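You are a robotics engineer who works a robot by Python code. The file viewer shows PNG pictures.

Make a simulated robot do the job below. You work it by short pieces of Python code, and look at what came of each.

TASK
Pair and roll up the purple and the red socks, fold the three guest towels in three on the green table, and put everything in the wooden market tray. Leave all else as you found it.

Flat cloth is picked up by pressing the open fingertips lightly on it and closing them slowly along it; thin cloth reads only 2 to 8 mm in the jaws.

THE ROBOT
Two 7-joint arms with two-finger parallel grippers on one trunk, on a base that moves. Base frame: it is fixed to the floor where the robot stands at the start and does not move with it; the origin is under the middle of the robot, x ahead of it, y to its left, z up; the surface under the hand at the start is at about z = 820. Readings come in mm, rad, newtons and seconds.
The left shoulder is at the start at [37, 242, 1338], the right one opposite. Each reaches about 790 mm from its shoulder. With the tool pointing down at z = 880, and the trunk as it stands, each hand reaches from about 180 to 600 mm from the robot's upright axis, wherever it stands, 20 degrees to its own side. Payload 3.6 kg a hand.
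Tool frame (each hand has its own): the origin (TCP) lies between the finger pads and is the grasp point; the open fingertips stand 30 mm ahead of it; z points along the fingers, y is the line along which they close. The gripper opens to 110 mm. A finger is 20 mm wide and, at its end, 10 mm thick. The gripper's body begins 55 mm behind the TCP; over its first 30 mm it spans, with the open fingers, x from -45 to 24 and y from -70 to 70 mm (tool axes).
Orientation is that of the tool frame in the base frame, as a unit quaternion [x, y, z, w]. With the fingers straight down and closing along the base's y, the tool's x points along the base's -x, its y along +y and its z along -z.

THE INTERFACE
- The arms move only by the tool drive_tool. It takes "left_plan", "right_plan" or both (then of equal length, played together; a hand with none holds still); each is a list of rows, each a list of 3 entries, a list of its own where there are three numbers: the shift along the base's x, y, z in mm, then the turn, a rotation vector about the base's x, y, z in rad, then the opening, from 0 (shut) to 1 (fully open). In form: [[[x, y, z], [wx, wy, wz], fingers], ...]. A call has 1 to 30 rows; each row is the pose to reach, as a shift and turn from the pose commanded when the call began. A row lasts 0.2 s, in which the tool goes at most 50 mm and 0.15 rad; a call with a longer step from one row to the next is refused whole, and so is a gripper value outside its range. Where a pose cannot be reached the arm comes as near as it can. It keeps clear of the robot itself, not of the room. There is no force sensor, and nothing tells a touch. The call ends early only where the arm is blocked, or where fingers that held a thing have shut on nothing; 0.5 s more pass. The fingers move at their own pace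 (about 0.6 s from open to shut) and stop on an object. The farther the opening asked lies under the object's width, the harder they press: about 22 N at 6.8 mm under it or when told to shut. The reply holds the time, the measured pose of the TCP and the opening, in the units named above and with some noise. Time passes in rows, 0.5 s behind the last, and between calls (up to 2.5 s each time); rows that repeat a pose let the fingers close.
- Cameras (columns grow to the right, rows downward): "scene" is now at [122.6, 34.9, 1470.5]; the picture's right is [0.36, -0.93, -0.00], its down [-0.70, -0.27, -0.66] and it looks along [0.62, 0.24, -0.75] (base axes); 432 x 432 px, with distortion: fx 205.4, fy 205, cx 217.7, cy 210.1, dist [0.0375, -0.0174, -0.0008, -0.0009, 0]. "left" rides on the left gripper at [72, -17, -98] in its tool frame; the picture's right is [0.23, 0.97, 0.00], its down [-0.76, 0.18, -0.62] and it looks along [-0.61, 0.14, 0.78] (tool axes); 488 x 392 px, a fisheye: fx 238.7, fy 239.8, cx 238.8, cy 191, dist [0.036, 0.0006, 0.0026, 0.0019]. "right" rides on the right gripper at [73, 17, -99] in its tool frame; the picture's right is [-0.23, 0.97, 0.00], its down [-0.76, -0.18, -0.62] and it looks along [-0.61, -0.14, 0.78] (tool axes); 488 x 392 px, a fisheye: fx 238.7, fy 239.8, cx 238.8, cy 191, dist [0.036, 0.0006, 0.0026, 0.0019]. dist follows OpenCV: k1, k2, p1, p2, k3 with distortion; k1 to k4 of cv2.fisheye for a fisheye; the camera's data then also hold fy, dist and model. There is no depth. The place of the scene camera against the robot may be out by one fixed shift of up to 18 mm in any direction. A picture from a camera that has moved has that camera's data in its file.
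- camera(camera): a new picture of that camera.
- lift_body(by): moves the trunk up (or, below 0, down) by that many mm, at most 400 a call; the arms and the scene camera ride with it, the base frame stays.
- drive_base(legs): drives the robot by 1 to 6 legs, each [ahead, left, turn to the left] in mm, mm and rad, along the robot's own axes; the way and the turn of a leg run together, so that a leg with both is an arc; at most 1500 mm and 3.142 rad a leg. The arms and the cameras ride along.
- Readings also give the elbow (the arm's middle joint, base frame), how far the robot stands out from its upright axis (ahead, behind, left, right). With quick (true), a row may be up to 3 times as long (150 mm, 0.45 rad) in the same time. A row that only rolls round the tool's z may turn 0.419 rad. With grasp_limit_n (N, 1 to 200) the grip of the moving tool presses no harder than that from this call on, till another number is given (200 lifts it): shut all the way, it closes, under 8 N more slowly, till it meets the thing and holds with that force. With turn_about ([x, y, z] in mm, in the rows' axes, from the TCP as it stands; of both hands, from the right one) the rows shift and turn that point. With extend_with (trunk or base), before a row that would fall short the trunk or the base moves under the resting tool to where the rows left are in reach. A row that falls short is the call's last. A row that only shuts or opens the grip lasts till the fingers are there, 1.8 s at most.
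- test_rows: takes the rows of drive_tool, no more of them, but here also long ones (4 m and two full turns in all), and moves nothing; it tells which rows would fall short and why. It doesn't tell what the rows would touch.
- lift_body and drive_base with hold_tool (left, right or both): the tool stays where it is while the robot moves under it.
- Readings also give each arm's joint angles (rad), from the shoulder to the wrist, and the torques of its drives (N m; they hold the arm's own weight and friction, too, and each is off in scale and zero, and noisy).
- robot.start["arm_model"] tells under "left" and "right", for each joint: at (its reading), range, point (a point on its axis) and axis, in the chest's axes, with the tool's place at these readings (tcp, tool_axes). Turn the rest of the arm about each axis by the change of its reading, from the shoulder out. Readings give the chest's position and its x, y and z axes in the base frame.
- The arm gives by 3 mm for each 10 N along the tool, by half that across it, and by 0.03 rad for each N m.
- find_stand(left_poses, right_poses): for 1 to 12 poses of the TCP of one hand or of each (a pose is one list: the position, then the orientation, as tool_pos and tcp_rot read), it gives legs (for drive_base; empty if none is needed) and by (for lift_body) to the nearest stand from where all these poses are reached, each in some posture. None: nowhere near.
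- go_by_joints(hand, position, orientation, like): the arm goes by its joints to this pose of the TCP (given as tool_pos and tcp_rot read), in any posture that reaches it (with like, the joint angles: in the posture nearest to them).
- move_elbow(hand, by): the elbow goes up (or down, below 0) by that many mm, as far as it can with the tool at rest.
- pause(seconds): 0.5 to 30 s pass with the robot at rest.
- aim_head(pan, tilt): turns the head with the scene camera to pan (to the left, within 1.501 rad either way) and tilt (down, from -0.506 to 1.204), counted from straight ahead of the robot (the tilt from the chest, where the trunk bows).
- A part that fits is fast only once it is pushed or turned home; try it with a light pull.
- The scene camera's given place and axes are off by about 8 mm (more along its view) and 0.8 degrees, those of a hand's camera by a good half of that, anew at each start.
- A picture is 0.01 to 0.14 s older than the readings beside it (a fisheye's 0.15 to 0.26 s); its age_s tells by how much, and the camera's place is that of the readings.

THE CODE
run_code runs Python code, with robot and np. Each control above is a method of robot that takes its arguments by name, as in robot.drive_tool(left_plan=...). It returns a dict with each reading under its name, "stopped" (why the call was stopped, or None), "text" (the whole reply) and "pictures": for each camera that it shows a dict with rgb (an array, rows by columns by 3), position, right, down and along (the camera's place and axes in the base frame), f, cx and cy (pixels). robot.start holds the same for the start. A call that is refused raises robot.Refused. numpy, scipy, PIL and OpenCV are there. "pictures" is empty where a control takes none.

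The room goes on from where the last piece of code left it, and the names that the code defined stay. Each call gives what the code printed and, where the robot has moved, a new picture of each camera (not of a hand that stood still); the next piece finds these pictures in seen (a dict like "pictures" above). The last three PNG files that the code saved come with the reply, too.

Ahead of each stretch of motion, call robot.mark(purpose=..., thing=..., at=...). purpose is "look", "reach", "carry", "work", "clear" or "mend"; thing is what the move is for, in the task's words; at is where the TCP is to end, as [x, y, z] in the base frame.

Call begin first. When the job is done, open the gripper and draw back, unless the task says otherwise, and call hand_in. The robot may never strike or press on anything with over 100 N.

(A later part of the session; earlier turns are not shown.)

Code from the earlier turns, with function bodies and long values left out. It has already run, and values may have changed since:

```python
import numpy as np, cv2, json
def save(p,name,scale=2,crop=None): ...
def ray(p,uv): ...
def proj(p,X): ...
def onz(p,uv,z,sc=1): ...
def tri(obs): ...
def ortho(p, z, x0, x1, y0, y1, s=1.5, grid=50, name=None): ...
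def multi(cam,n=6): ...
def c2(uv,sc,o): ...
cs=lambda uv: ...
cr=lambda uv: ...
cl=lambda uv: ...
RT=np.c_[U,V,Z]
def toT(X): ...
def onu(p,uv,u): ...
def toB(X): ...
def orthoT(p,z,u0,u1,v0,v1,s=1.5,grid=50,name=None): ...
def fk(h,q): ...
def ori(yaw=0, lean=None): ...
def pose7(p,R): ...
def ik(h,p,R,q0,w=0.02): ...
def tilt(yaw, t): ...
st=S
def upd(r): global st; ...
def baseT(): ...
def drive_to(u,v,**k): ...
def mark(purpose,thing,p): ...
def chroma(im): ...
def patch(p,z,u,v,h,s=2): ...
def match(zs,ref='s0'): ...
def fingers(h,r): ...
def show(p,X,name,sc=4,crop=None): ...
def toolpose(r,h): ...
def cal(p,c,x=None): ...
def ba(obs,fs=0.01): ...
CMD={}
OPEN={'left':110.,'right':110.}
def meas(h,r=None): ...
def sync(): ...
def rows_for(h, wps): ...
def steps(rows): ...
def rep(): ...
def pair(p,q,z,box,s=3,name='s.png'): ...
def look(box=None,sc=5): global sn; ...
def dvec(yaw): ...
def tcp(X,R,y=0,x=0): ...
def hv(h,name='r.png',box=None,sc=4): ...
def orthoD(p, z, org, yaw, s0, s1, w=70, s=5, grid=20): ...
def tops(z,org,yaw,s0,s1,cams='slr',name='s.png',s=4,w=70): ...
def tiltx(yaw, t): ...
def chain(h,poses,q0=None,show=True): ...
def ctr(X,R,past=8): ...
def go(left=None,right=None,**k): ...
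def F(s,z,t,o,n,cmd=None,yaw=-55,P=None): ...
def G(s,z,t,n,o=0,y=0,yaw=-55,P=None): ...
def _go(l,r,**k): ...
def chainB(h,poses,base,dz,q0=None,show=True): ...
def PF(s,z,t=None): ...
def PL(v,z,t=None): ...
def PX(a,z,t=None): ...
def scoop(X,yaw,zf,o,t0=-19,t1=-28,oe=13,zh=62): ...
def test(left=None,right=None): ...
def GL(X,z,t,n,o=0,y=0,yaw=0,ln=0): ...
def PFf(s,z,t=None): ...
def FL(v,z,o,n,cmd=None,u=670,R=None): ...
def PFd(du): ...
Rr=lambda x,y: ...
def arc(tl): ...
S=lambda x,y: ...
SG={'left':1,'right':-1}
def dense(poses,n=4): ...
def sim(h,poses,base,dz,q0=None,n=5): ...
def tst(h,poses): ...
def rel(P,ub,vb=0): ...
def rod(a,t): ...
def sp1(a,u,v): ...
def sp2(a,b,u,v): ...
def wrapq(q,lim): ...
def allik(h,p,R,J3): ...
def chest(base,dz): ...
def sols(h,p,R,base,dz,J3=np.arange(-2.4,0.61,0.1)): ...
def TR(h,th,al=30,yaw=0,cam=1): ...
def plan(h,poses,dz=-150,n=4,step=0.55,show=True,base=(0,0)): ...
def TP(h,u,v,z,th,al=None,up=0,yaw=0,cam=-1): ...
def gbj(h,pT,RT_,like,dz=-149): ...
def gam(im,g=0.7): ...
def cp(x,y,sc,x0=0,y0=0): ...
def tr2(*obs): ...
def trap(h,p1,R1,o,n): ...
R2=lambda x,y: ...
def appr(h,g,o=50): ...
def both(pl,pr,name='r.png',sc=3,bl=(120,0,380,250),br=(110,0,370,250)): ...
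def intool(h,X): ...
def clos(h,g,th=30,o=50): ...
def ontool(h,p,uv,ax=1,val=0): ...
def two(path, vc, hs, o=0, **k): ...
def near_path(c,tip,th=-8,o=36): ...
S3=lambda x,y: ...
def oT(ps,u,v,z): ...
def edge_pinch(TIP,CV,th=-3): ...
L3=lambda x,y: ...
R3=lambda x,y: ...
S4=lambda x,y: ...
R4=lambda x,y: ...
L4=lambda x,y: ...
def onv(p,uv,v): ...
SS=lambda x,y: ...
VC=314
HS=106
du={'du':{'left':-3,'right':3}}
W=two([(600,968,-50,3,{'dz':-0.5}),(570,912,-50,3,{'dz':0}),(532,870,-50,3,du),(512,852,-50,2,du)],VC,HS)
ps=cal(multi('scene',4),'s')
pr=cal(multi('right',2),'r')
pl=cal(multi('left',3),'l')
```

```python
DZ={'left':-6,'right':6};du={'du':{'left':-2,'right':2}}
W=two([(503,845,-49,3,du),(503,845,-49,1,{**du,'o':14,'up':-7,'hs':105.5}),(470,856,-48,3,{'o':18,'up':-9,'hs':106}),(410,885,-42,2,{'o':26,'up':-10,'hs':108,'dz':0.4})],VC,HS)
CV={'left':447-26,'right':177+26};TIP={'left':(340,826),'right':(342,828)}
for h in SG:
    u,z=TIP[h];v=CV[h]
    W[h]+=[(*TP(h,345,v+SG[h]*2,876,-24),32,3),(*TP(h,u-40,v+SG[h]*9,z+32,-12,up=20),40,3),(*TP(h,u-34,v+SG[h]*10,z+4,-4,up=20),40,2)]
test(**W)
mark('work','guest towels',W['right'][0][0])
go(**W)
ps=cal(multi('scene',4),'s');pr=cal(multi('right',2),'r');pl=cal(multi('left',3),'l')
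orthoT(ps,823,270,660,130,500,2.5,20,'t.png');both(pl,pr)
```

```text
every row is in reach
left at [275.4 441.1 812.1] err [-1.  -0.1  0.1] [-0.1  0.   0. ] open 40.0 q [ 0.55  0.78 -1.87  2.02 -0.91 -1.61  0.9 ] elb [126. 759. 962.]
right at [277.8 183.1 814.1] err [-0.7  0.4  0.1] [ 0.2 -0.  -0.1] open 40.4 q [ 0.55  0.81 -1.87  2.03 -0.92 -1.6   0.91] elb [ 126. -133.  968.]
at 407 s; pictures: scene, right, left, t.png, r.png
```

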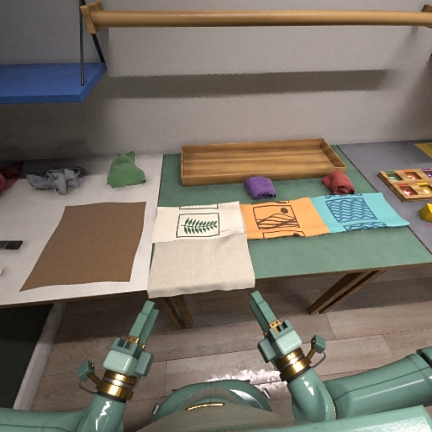

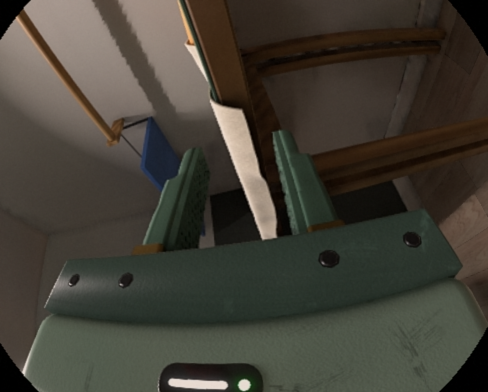

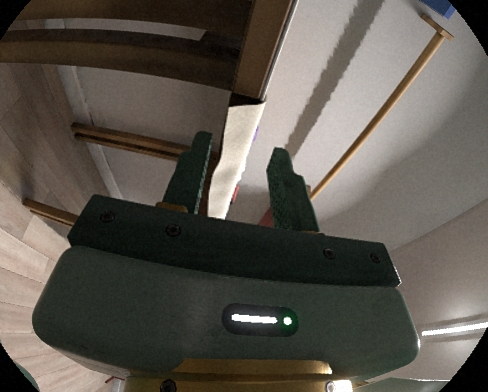

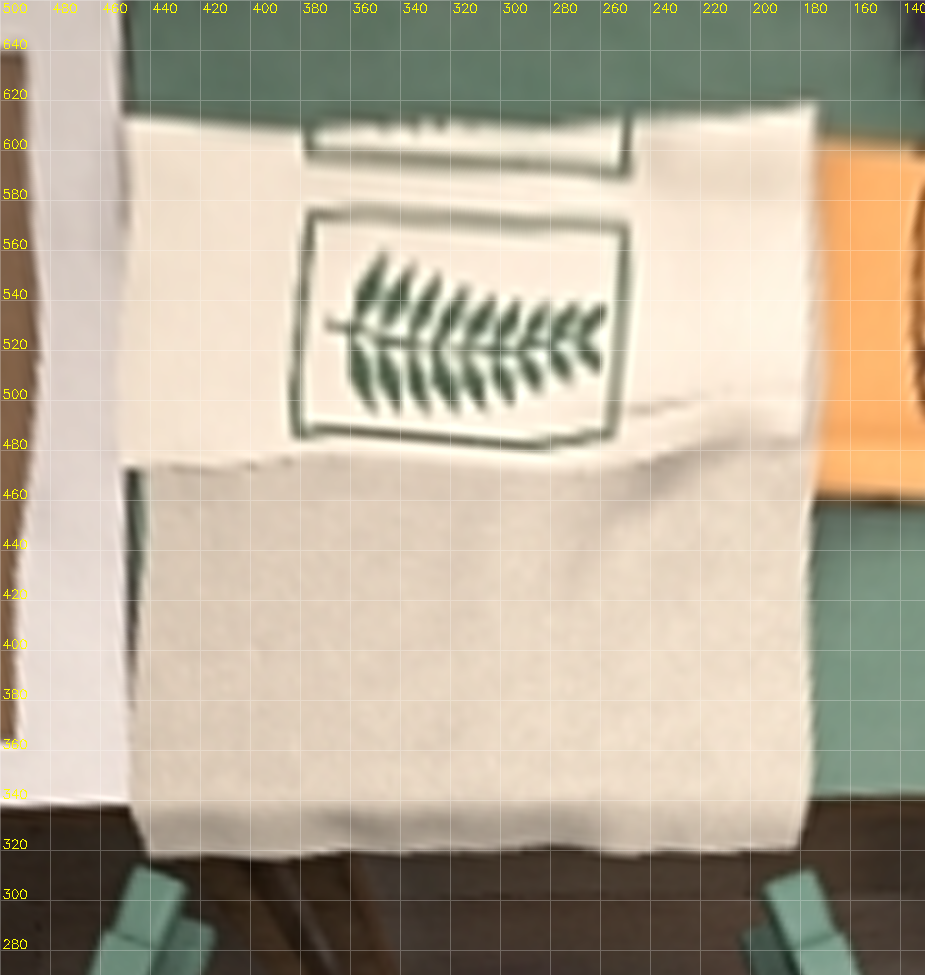

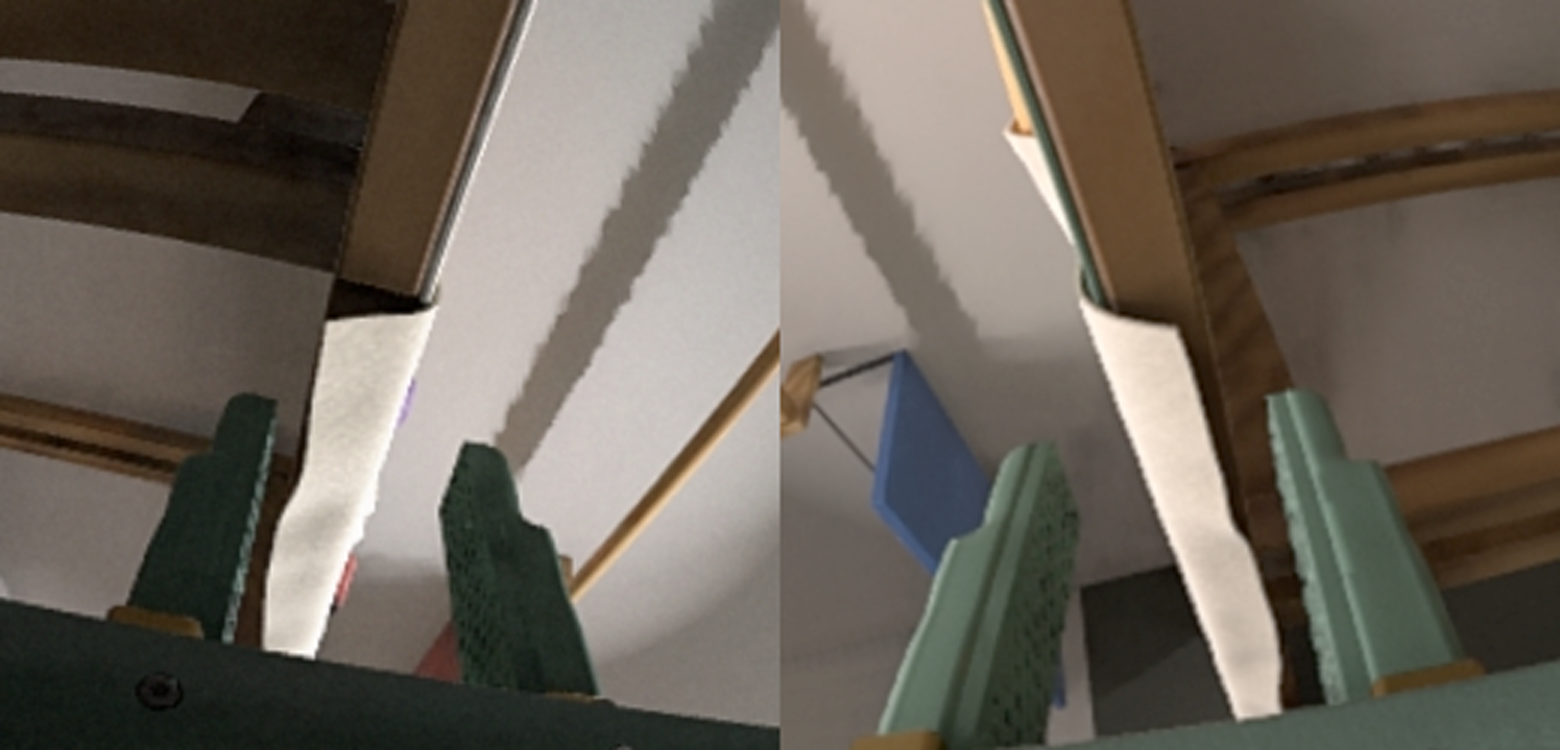

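```python
XL,e=tr2((ps,oT(ps,318,441,823)),(pl,cp(327,321,3,120,0)));print('L',XL,e)
XR,e=tr2((ps,oT(ps,320.5,181,823)),(pr,cp(1176-780,327,3,110,0)));print('R',XR,e)
EL=tr2((ps,oT(ps,339,448,823)),(pl,cp(436,303,3,120,0)));ER=tr2((ps,oT(ps,342,176,823)),(pr,cp(1084-780,298,3,110,0)));print(EL,ER)
def edge_pinch(TIP,CV,th=-3,o=36):
    W={}
    for h in SG:
        u,z=TIP[h];g=(u,CV[h],z)
        W[h]=[(*TP(h,u-14,CV[h]+SG[h]*4,z,th,up=o/2),o,2),(*TP(h,*g,th,up=o/2),o,2),(*TP(h,*g,th,up=10),20,3),(*TP(h,u,CV[h],z+1,th,up=3),5,3),(*TP(h,u,CV[h],z+2,th,up=1),0,1)]
    return W
assert 315<XL[0]<333 and 315<XR[0]<333 and XL[2]>792 and XR[2]>794
CV={'left':XL[1]-26,'right':XR[1]+26}
W=edge_pinch({'left':(339,826),'right':(341,828)},CV,-2,40)
test(**W)
mark('reach','guest towels',W['right'][-1][0])
go(**W)
pr=cal(multi('right',2),'r');pl=cal(multi('left',3),'l')
save(np.hstack([gam(pl['rgb'][60:220,180:310],0.7),gam(pr['rgb'][60:220,170:300])]),'r.png',6)
look((120,250,280,340),8)
```

```text
L [327. 448. 794.] [1.5, 1.5]
R [327. 177. 805.] [0.2, 0.2]
(array([341., 449., 818.]), [0.5, 0.5]) (array([342., 176., 822.]), [0.0, 0.0])
every row is in reach
left at [310.5 432.1 812.6] err [ -0.3  -0.2 -15.4] [ 0.1  3.7 -0.6] open 26.8 q [ 0.61  0.77 -1.83  2.01 -0.85 -1.51  0.85] elb [142. 754. 966.]
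right at [312.  192.4 829.7] err [-0.8 -0.3 -0.3] [-0.1  0.3 -0.1] open 1.9 q [ 0.62  0.8  -1.84  2.04 -0.88 -1.57  0.86] elb [ 144. -128.  972.]
t: 410.0
left_tool_pos: [206.2, 490.5, 812.6]
left_tcp_rot: [0.549, 0.495, 0.434, 0.514]
left_opening: 26.8
left_joint angles: [0.611, 0.768, -1.833, 2.007, -0.852, -1.513, 0.848]
left_joint torques: [21.35, 0.14, 8.98, 11.54, -12.69, -5.11, -0.34]
left_elbow: [-29.9, 766.9, 966.1]
right_tool_pos: [261.2, 257.2, 829.7]
right_tcp_rot: [0.631, -0.349, 0.328, -0.611]
right_opening: 1.9
right_joint an
Traceback (most recent call last):
  File "code162", line 15, in <module>
    go(**W)
    ~~^^^^^
  File "code26", line 8, in go
    return _go(l,r,**k)
  File "code33", line 7, in _go
    print(res['text'][:400]);sync();raise RuntimeError('fell short')
                                    ^^^^^^^^^^^^^^^^^^^^^^^^^^^^^^^^
RuntimeError: fell short
at 410 s; pictures: scene, right, left
```

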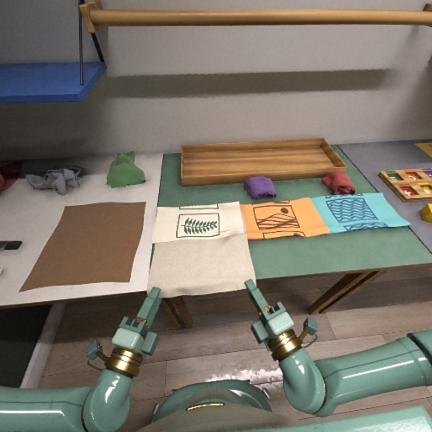

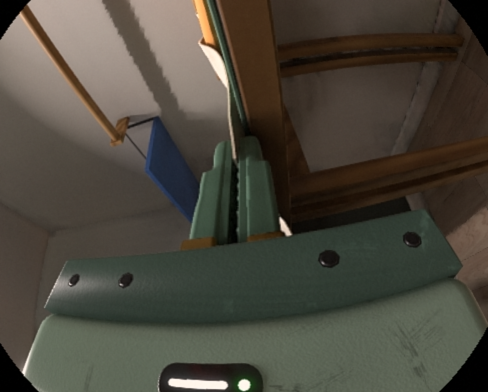

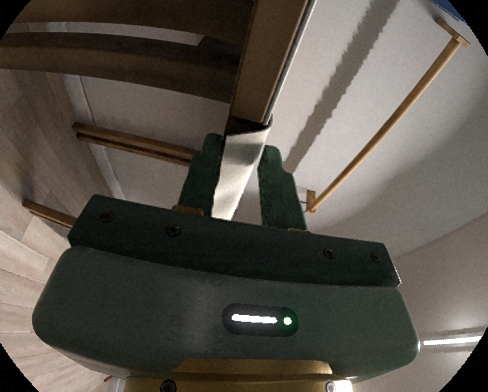

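```python
for h in SG: CMD[h]=(W[h][-1][0],W[h][-1][1])
OPEN['left']=0;OPEN['right']=0
p0,R0=CMD['left']
mark('mend','guest towels',p0+[-10,0,-20])
rows=[[list(map(float,RT@np.array(s,float))),[0,0,0],o/110] for s,o in[((-2,0,-17),46),((-9,0,-20),46),((-10,0,-20),46)]]
r=upd(robot.drive_tool(left_plan=rows));print(r['stopped'],st['left_joint torques'],st['left_opening'],st['right_opening'])
CMD['left']=(p0+[-10,0,-20],R0);OPEN['left']=46;rep()
pl=cal(multi('left',4),'l');pr=cal(multi('right',2),'r');ps=cal(multi('scene',4),'s')
save(np.hstack([gam(pl['rgb'][60:220,180:310],0.6),gam(pr['rgb'][60:220,170:300])]),'r.png',6)
save(gam(ps['rgb'][250:340,120:280]),'s.png',8)
```

```text
None [5.35, 2.47, 1.19, 3.72, -1.23, -0.53, 0.05] 45.8 1.9
left at [300.7 432.1 807.8] err [-0.1 -0.2 -0.2] [-0.  -0.1 -0.1] open 45.8 q [ 0.58  0.74 -1.85  1.94 -0.91 -1.58  0.91] elb [138. 748. 958.]
right at [309.7 192.8 830.2] err [-3.1  0.1  0.2] [-0.   0.2 -0. ] open 1.9 q [ 0.62  0.79 -1.84  2.04 -0.88 -1.57  0.86] elb [ 144. -128.  972.]
at 412 s; pictures: scene, left, r.png, s.png
```

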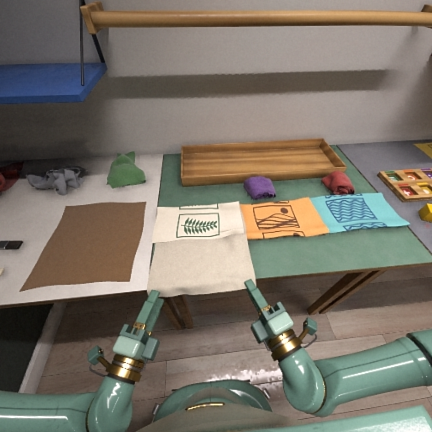

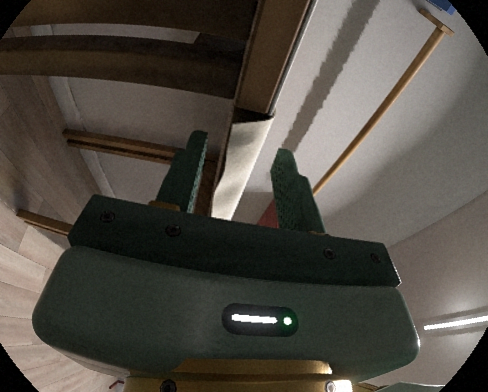

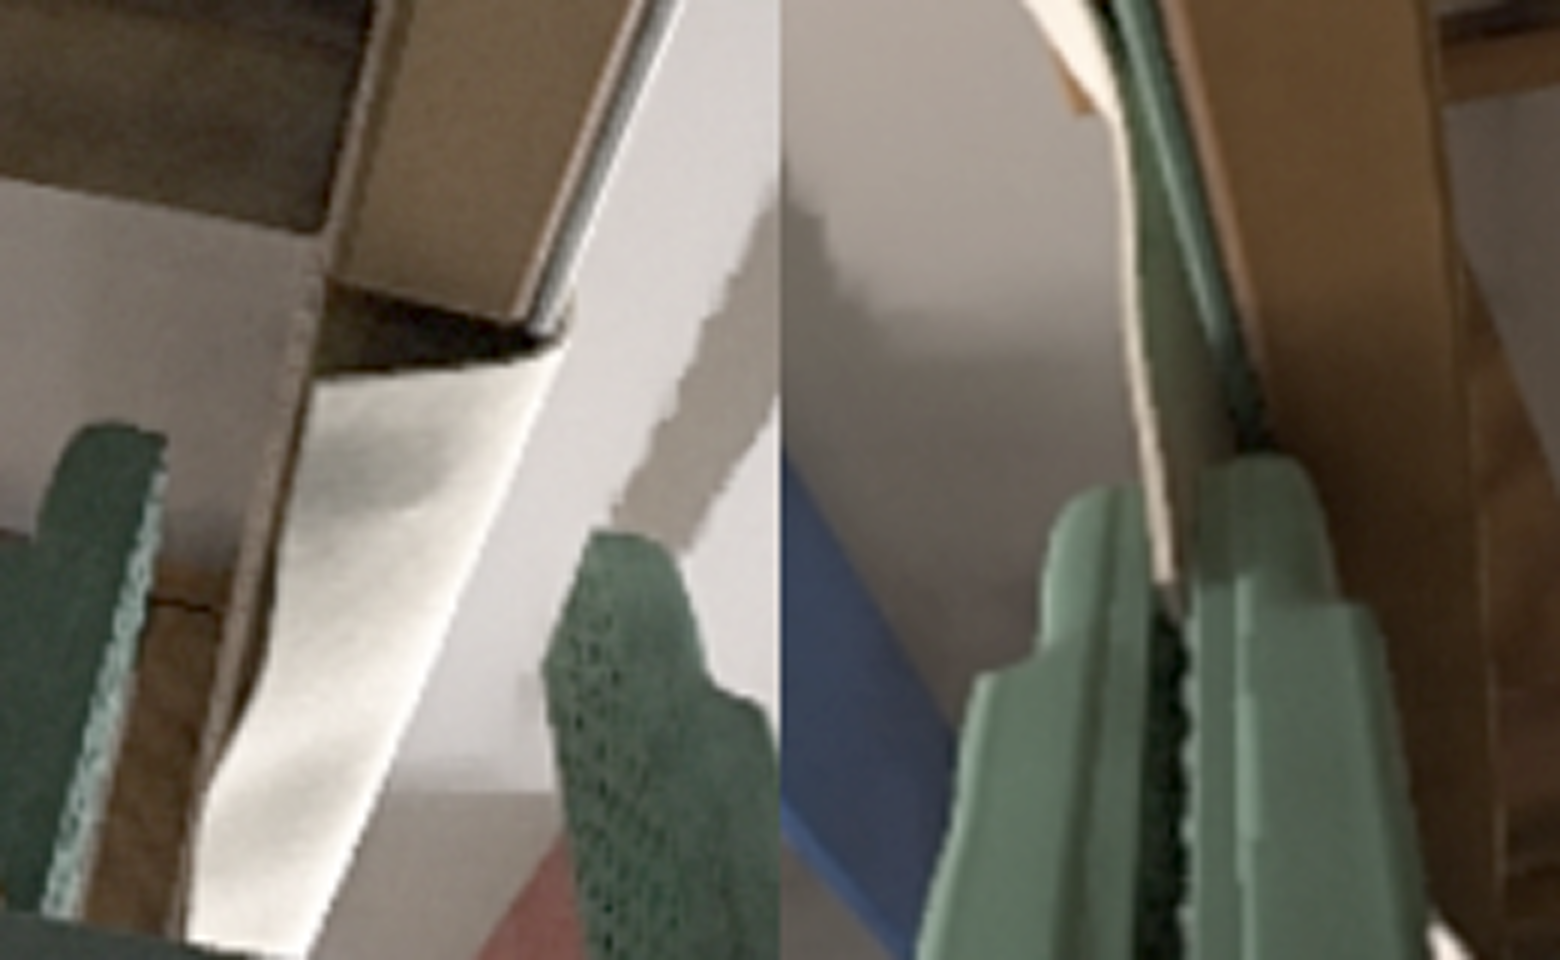

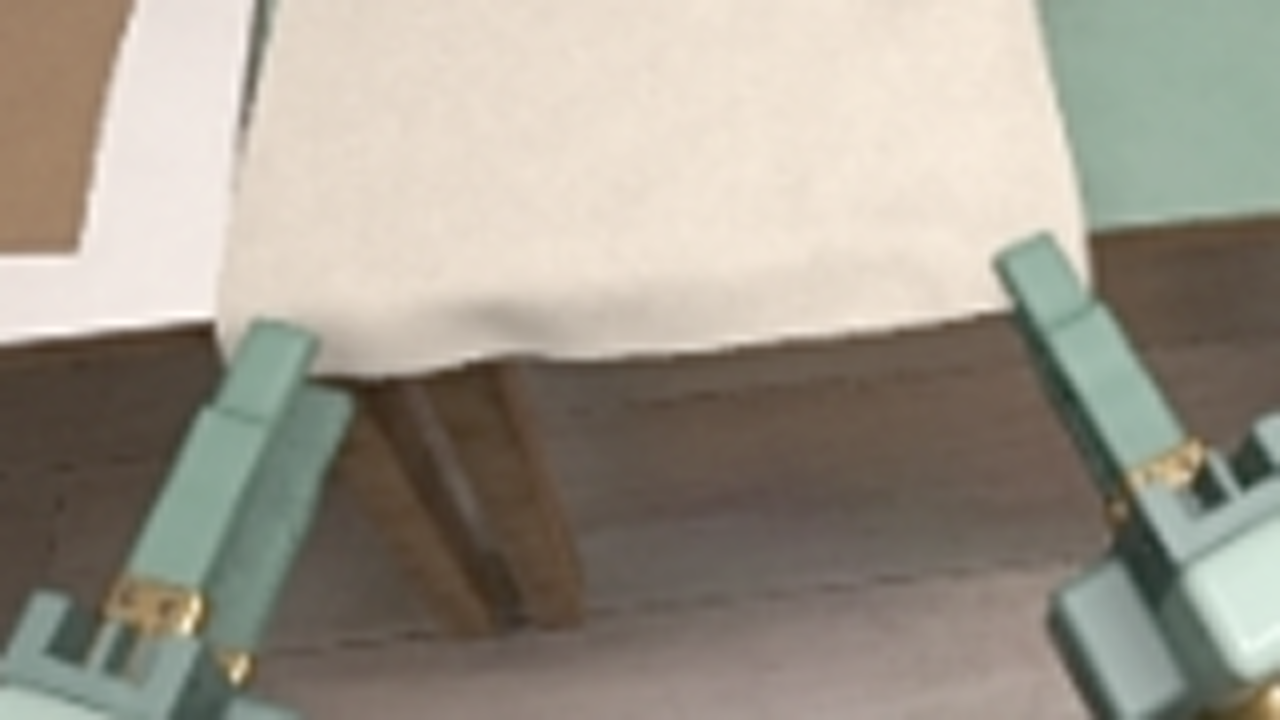

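```python
CMD['right']=meas('right')
v=CV['left'];h='left'
WL=[(*TP(h,334.5,v,786,-1,up=-22),44,2),(*TP(h,334.5,v,804,-1,up=-16),32,2),(*TP(h,335,v,826,-2,up=-8),16,2),(*TP(h,338,v,830.5,-2,up=-3),6,2),(*TP(h,338,v,830.5,-2,up=-1),0,1)]
test(left=WL)
mark('mend','guest towels',WL[-1][0])
go(left=WL);print(st['left_joint torques'])
pl=cal(multi('left',4),'l');pr=cal(multi('right',2),'r');ps=cal(multi('scene',4),'s')
save(np.hstack([gam(pl['rgb'][60:220,180:310],0.6),gam(pr['rgb'][60:220,170:300])]),'r.png',6)
save(gam(ps['rgb'][250:340,120:280]),'s.png',8)
```

```text
every row is in reach
left at [309.2 432.2 832.5] err [-0.7 -0.1  0. ] [-0.  -0.1 -0.1] open 7.9 q [ 0.61  0.78 -1.83  2.04 -0.88 -1.55  0.84] elb [142. 756. 967.]
right at [310.1 192.8 830.7] err [0.4 0.  0.5] [-0.1 -0.1 -0.1] open 1.9 q [ 0.62  0.79 -1.84  2.04 -0.88 -1.56  0.86] elb [ 144. -128.  972.]
[5.87, 2.15, 1.42, 3.93, -1.06, -0.43, 0.02]
at 414 s; pictures: scene, left, r.png, s.png
```

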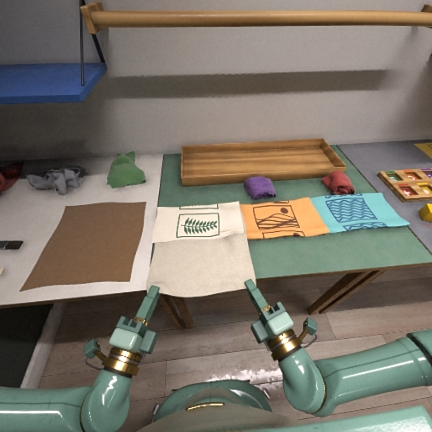

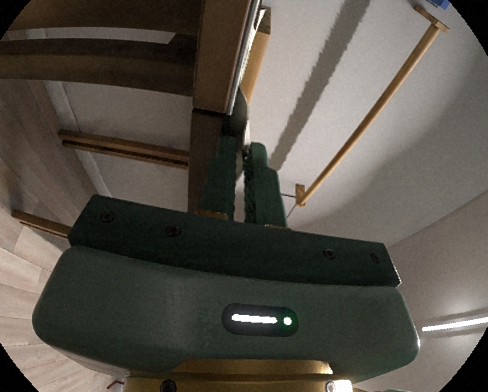

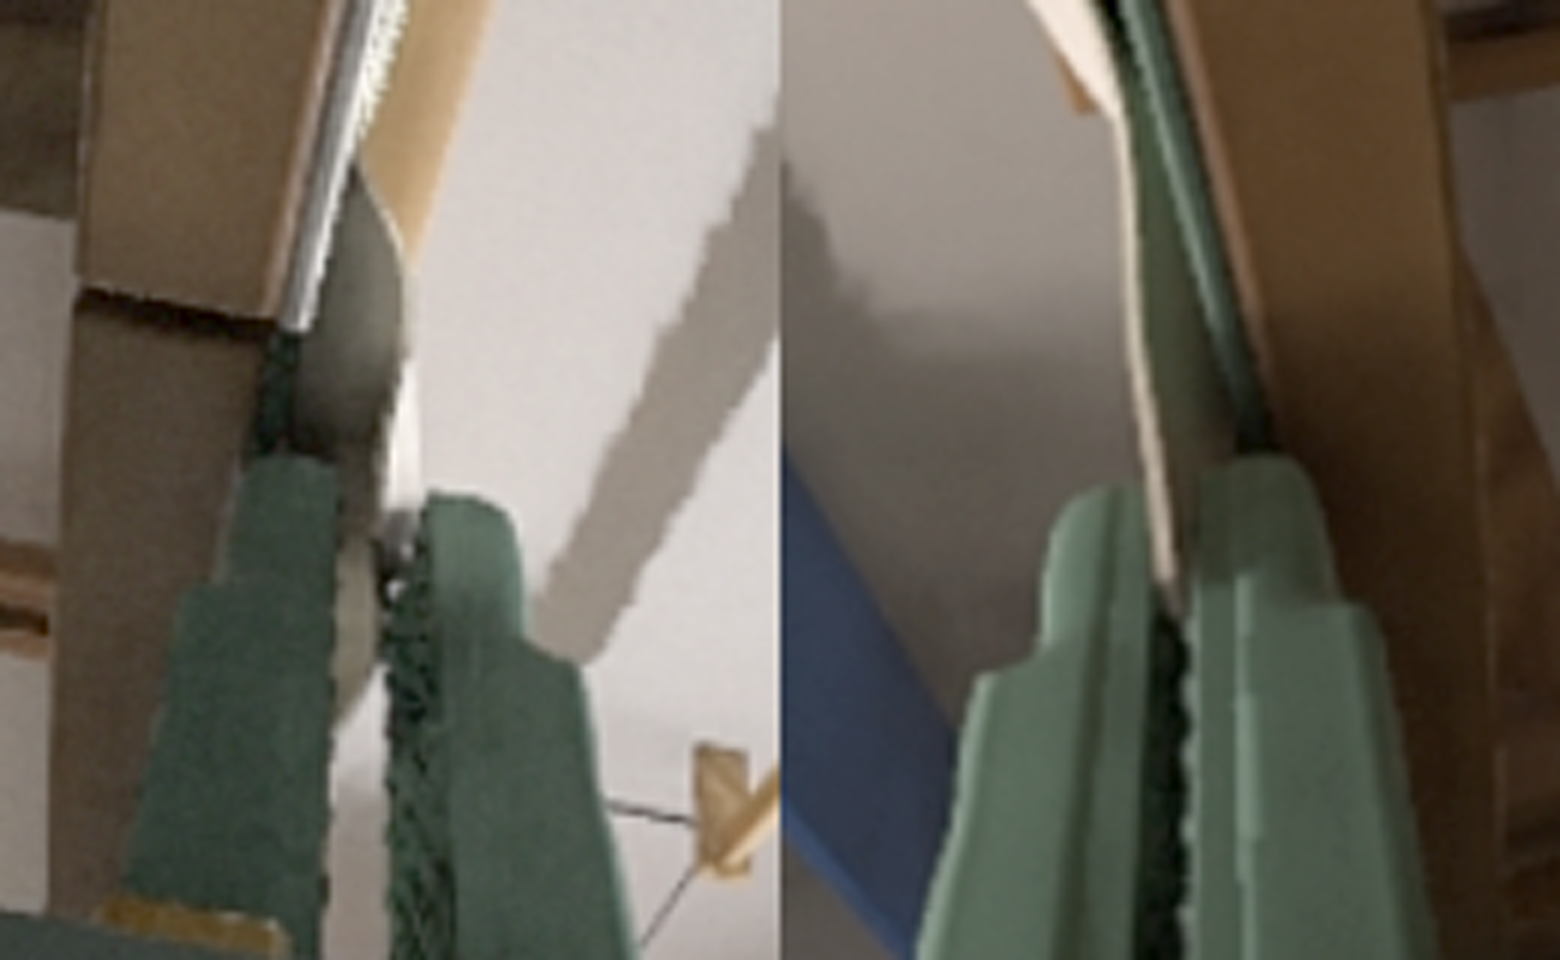

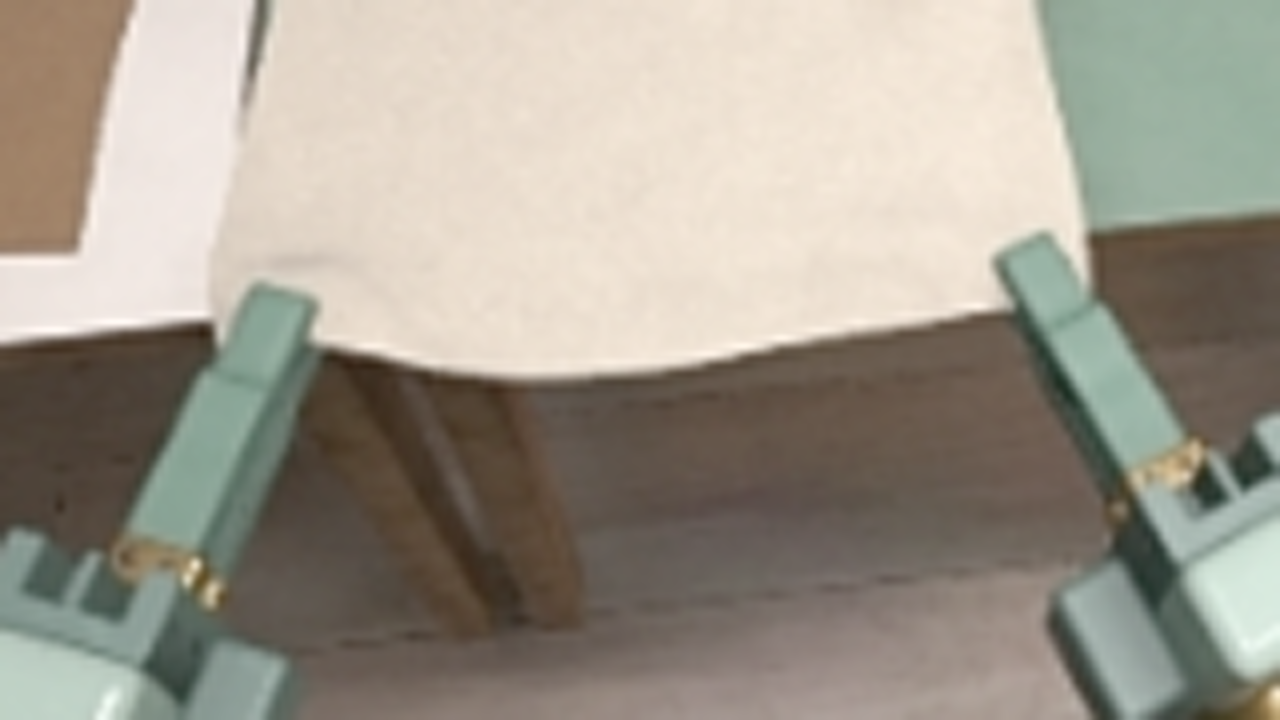

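```python
r=robot.camera(camera='left');print(r.get('left_opening'),r.get('t'))
pl=cal(multi('left',10),'l')
save(gam(pl['rgb'][105:195,205:285],0.45),'r.png',12)
```

```text
None None
at 414 s; pictures: r.png
```

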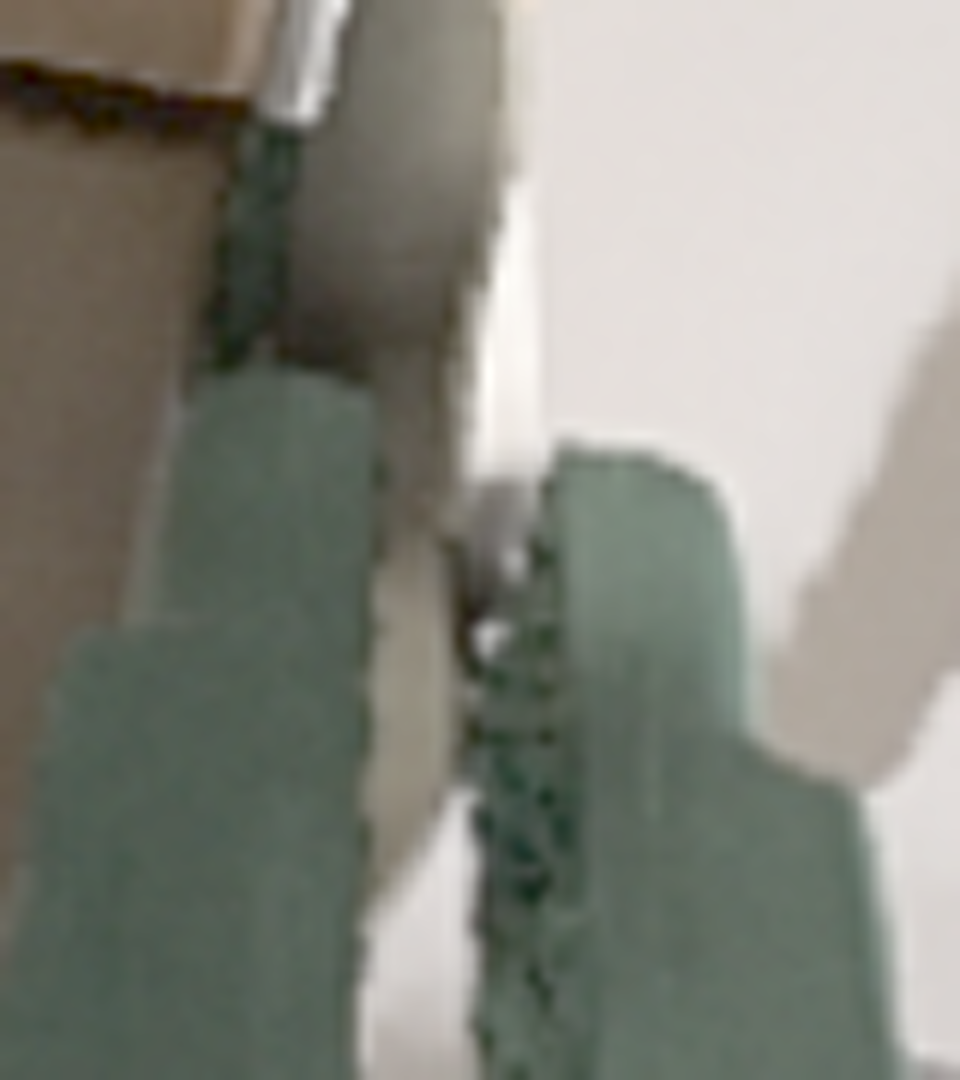

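```python
HS=(CV['left']-CV['right'])/2;VC=(CV['left']+CV['right'])/2;print(HS,VC)
DZ={'left':0,'right':0}
W=two([(368,868,-13,3),(416,910,-28,3)],VC,HS)
test(**W)
mark('work','guest towels',TP('right',572,205,850,-90)[0])
go(**W)
pl=cal(multi('left',5),'l');pr=cal(multi('right',2),'r');ps=cal(multi('scene',4),'s')
save(np.hstack([gam(pl['rgb'][60:220,180:310],0.8),gam(pr['rgb'][60:220,170:300])]),'r.png',6)
save(gam(ps['rgb'][190:290,120:280],1),'s.png',8)
```

```text
109.5 312.5
every row is in reach
left at [390.9 431.7 923.3] err [-0.3 -0.5  0.1] [-0.  -0.2  0.1] open 2.1 q [ 1.    0.89 -1.61  2.4   0.12 -1.39  0.44] elb [ 204.  782. 1043.]
right at [394.1 191.8 921.9] err [ 2.9 -1.  -1.3] [ 0.2 -0.3  0.2] open 1.9 q [ 1.01  0.93 -1.62  2.4   0.09 -1.34  0.44] elb [ 200. -158. 1050.]
at 416 s; pictures: scene, right, left, r.png, s.png
```

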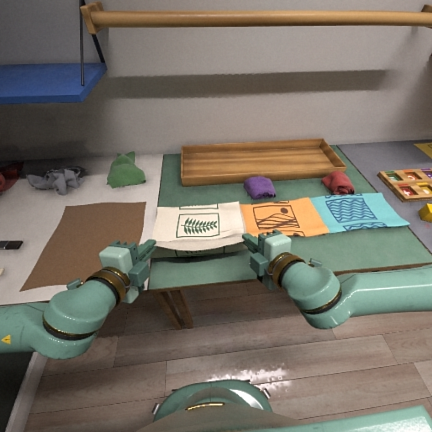

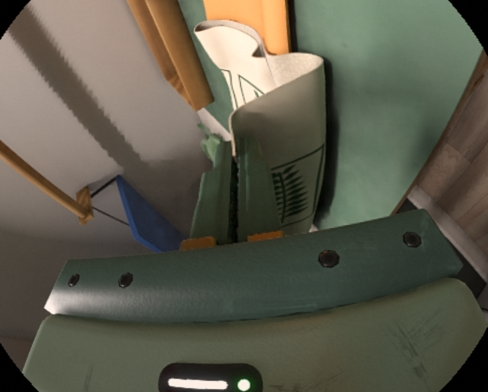

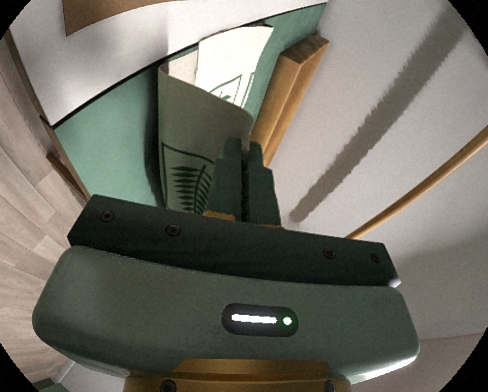

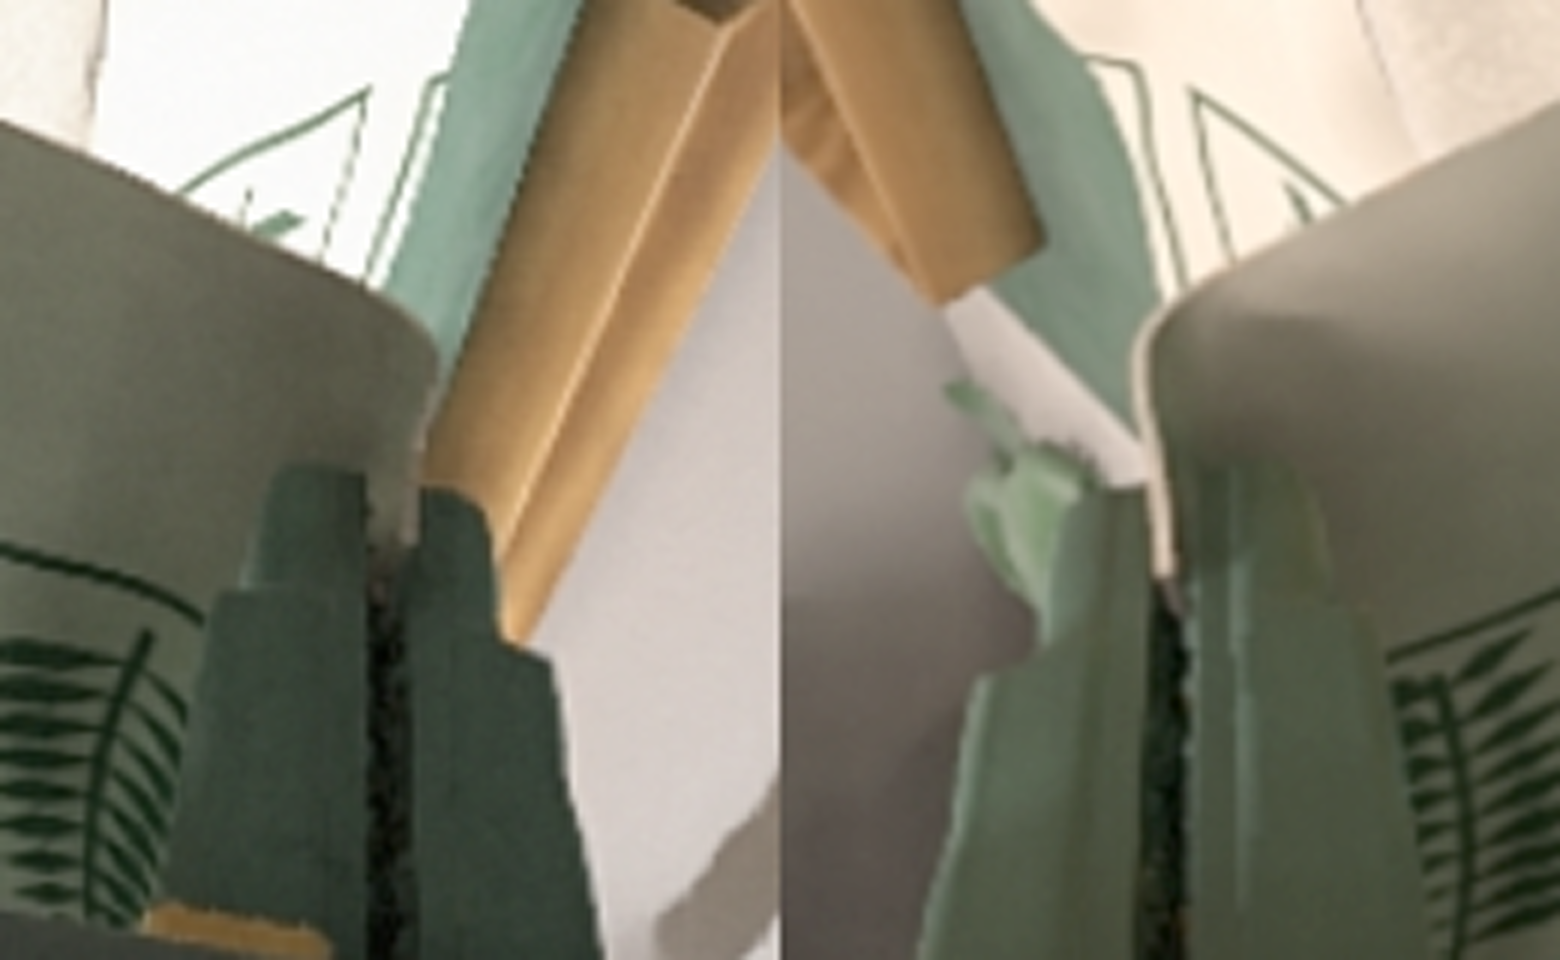

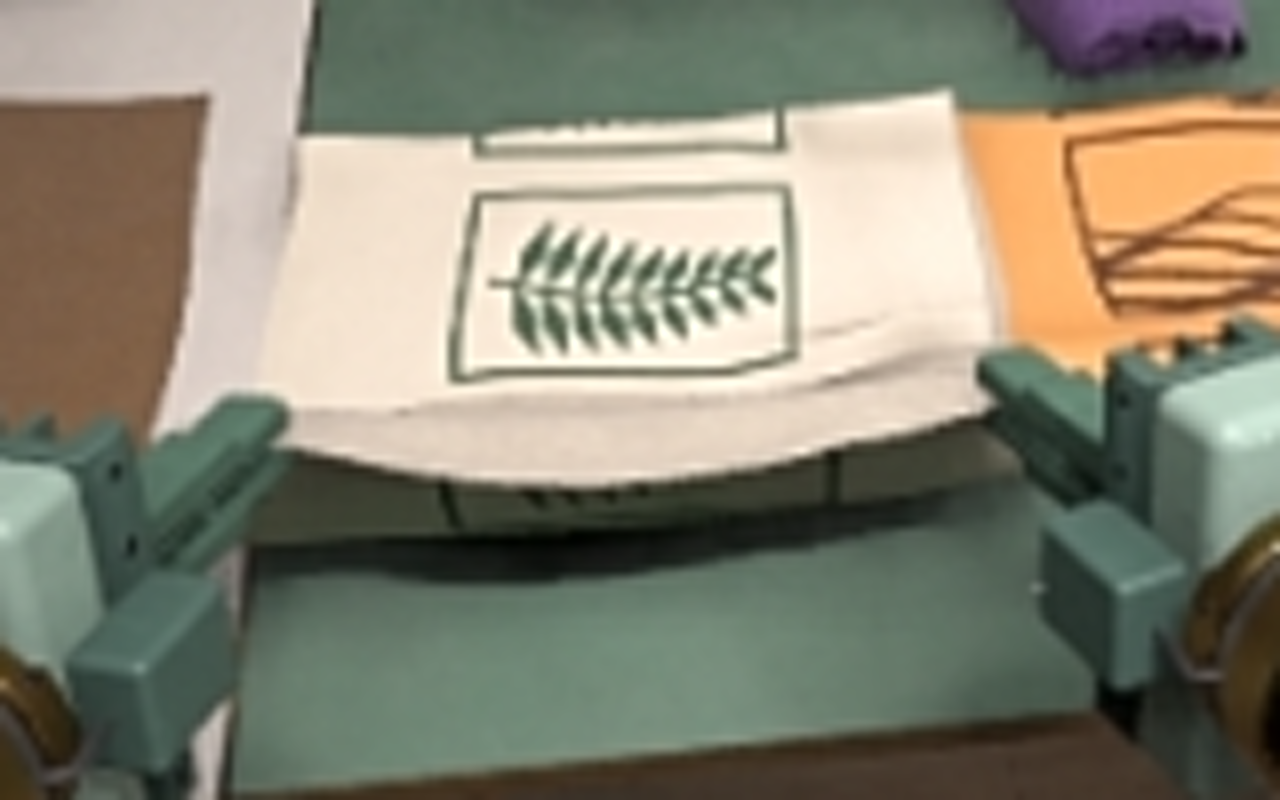

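```python
CMD['right']=meas('right')
DZ={'left':-5,'right':5};du={'du':{'left':2,'right':-2}}
W=two([(468,938,-47,3,{'dz':0.3}),(540,896,-72,4,du),(578,850,-90,4,du)],VC,HS)
test(**W)
go(**W)
ps=cal(multi('scene',4),'s');pr=cal(multi('right',2),'r');pl=cal(multi('left',3),'l')
orthoT(ps,830,410,660,130,500,3,20,'t.png')
save(np.hstack([gam(pl['rgb'][0:220,60:340],1),gam(pr['rgb'][0:220,150:430],0.9)]),'r.png',3)
```

```text
every row is in reach
left at [579.8 432.  872.9] err [-0.2 -0.3 -0.3] [-0.  -0.2 -0.2] open 2.1 q [ 1.42  0.35 -1.46  0.96  2.06 -1.45 -0.61] elb [ 331.  637. 1102.]
right at [576.3 193.5 884.2] err [0.3 0.8 1. ] [-0.2  0.1 -0. ] open 1.9 q [ 1.46  0.39 -1.5   1.02  2.1  -1.45 -0.59] elb [ 332.  -18. 1112.]
at 419 s; pictures: scene, right, left, t.png, r.png
```

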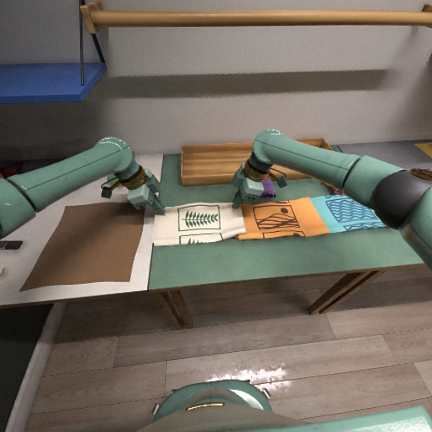

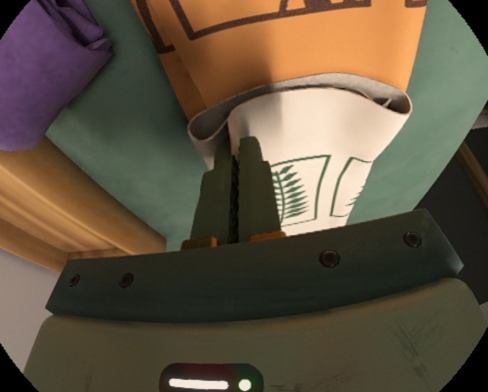

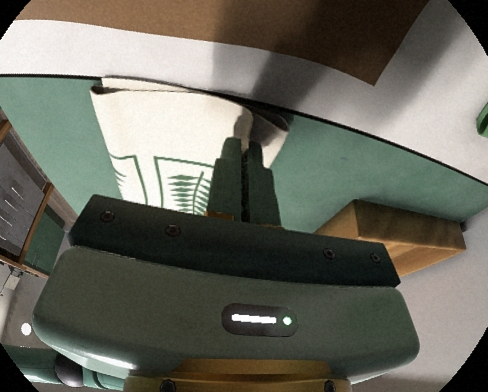

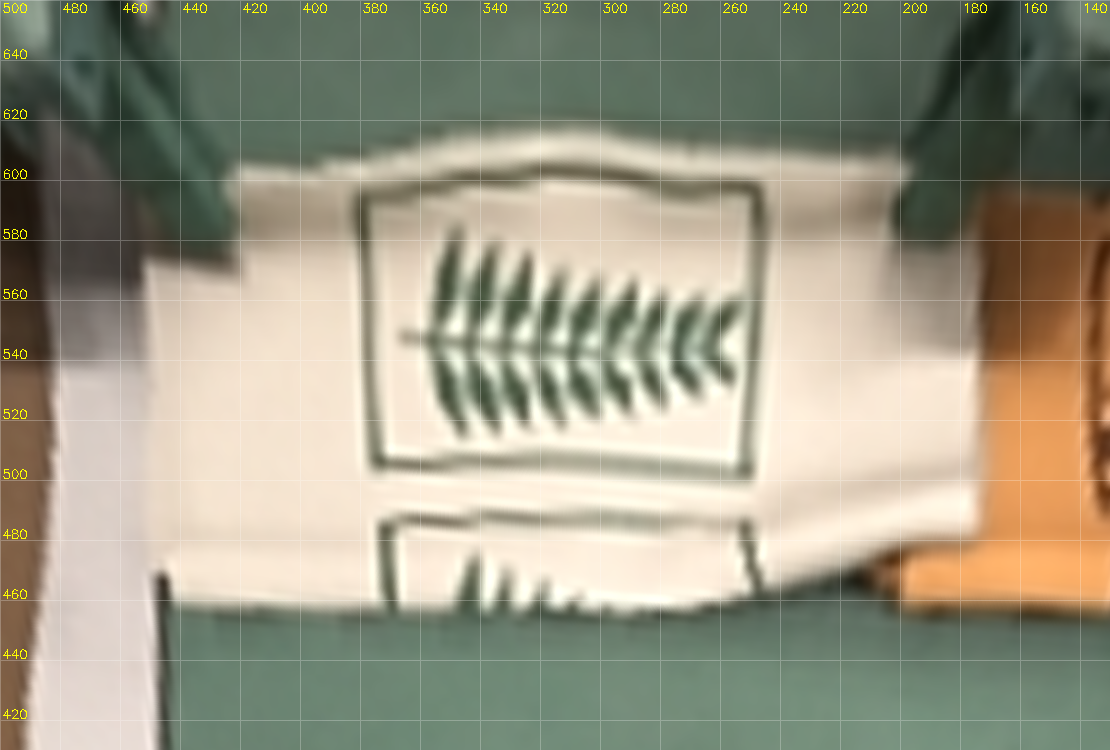

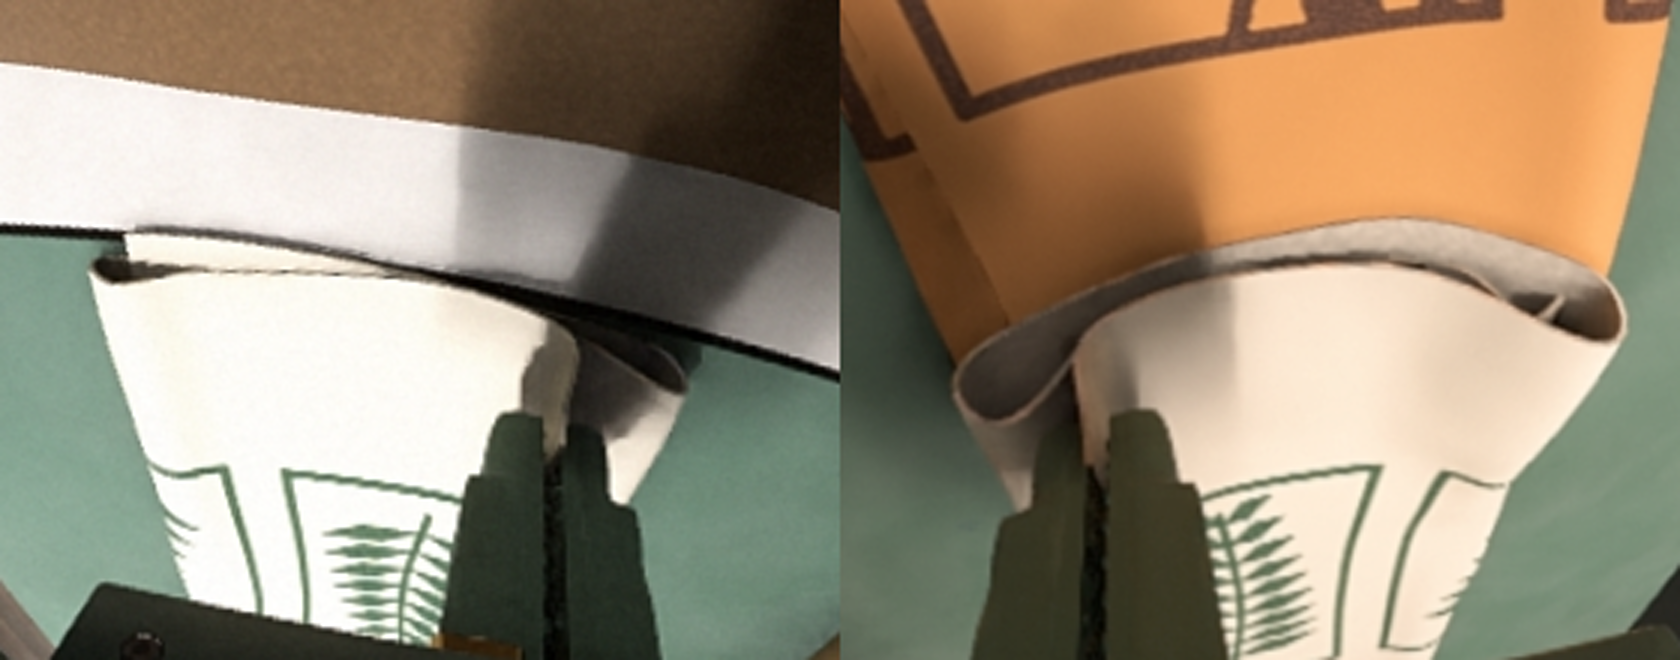

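```python
W=two([(575,849,-91,1,{**du,'o':16,'up':-8}),(595,851,-92,3,{**du,'o':18,'up':-9}),(598,880,-88,2,{**du,'o':22,'up':-9}),(530,930,-66,4,{'o':34,'up':-9,'dz':0})],VC,HS)
test(**W)
mark('clear','guest towels',W['right'][-1][0])
go(**W)
ps=cal(multi('scene',6),'s');pr=cal(multi('right',2),'r');pl=cal(multi('left',3),'l')
save(gam(ps['rgb'][120:300,130:432],0.9),'s.png',5)
save(np.hstack([gam(pl['rgb'][0:260,0:330],1),gam(pr['rgb'][0:260,158:488],0.9)]),'r.png',2.5)
```

```text
every row is in reach
left at [526.8 432.1 959.8] err [ 0.  -0.2  0.4] [ 0.1 -0.   0.2] open 34.0 q [ 1.54  0.7  -1.54  1.78  1.54 -1.2  -0.17] elb [ 293.  737. 1143.]
right at [526.9 193.  960.1] err [0.1 0.3 0.7] [-0.2  0.1 -0.1] open 33.6 q [ 1.56  0.72 -1.57  1.79  1.55 -1.18 -0.18] elb [ 291. -110. 1148.]
at 422 s; pictures: scene, right, left, s.png, r.png
```

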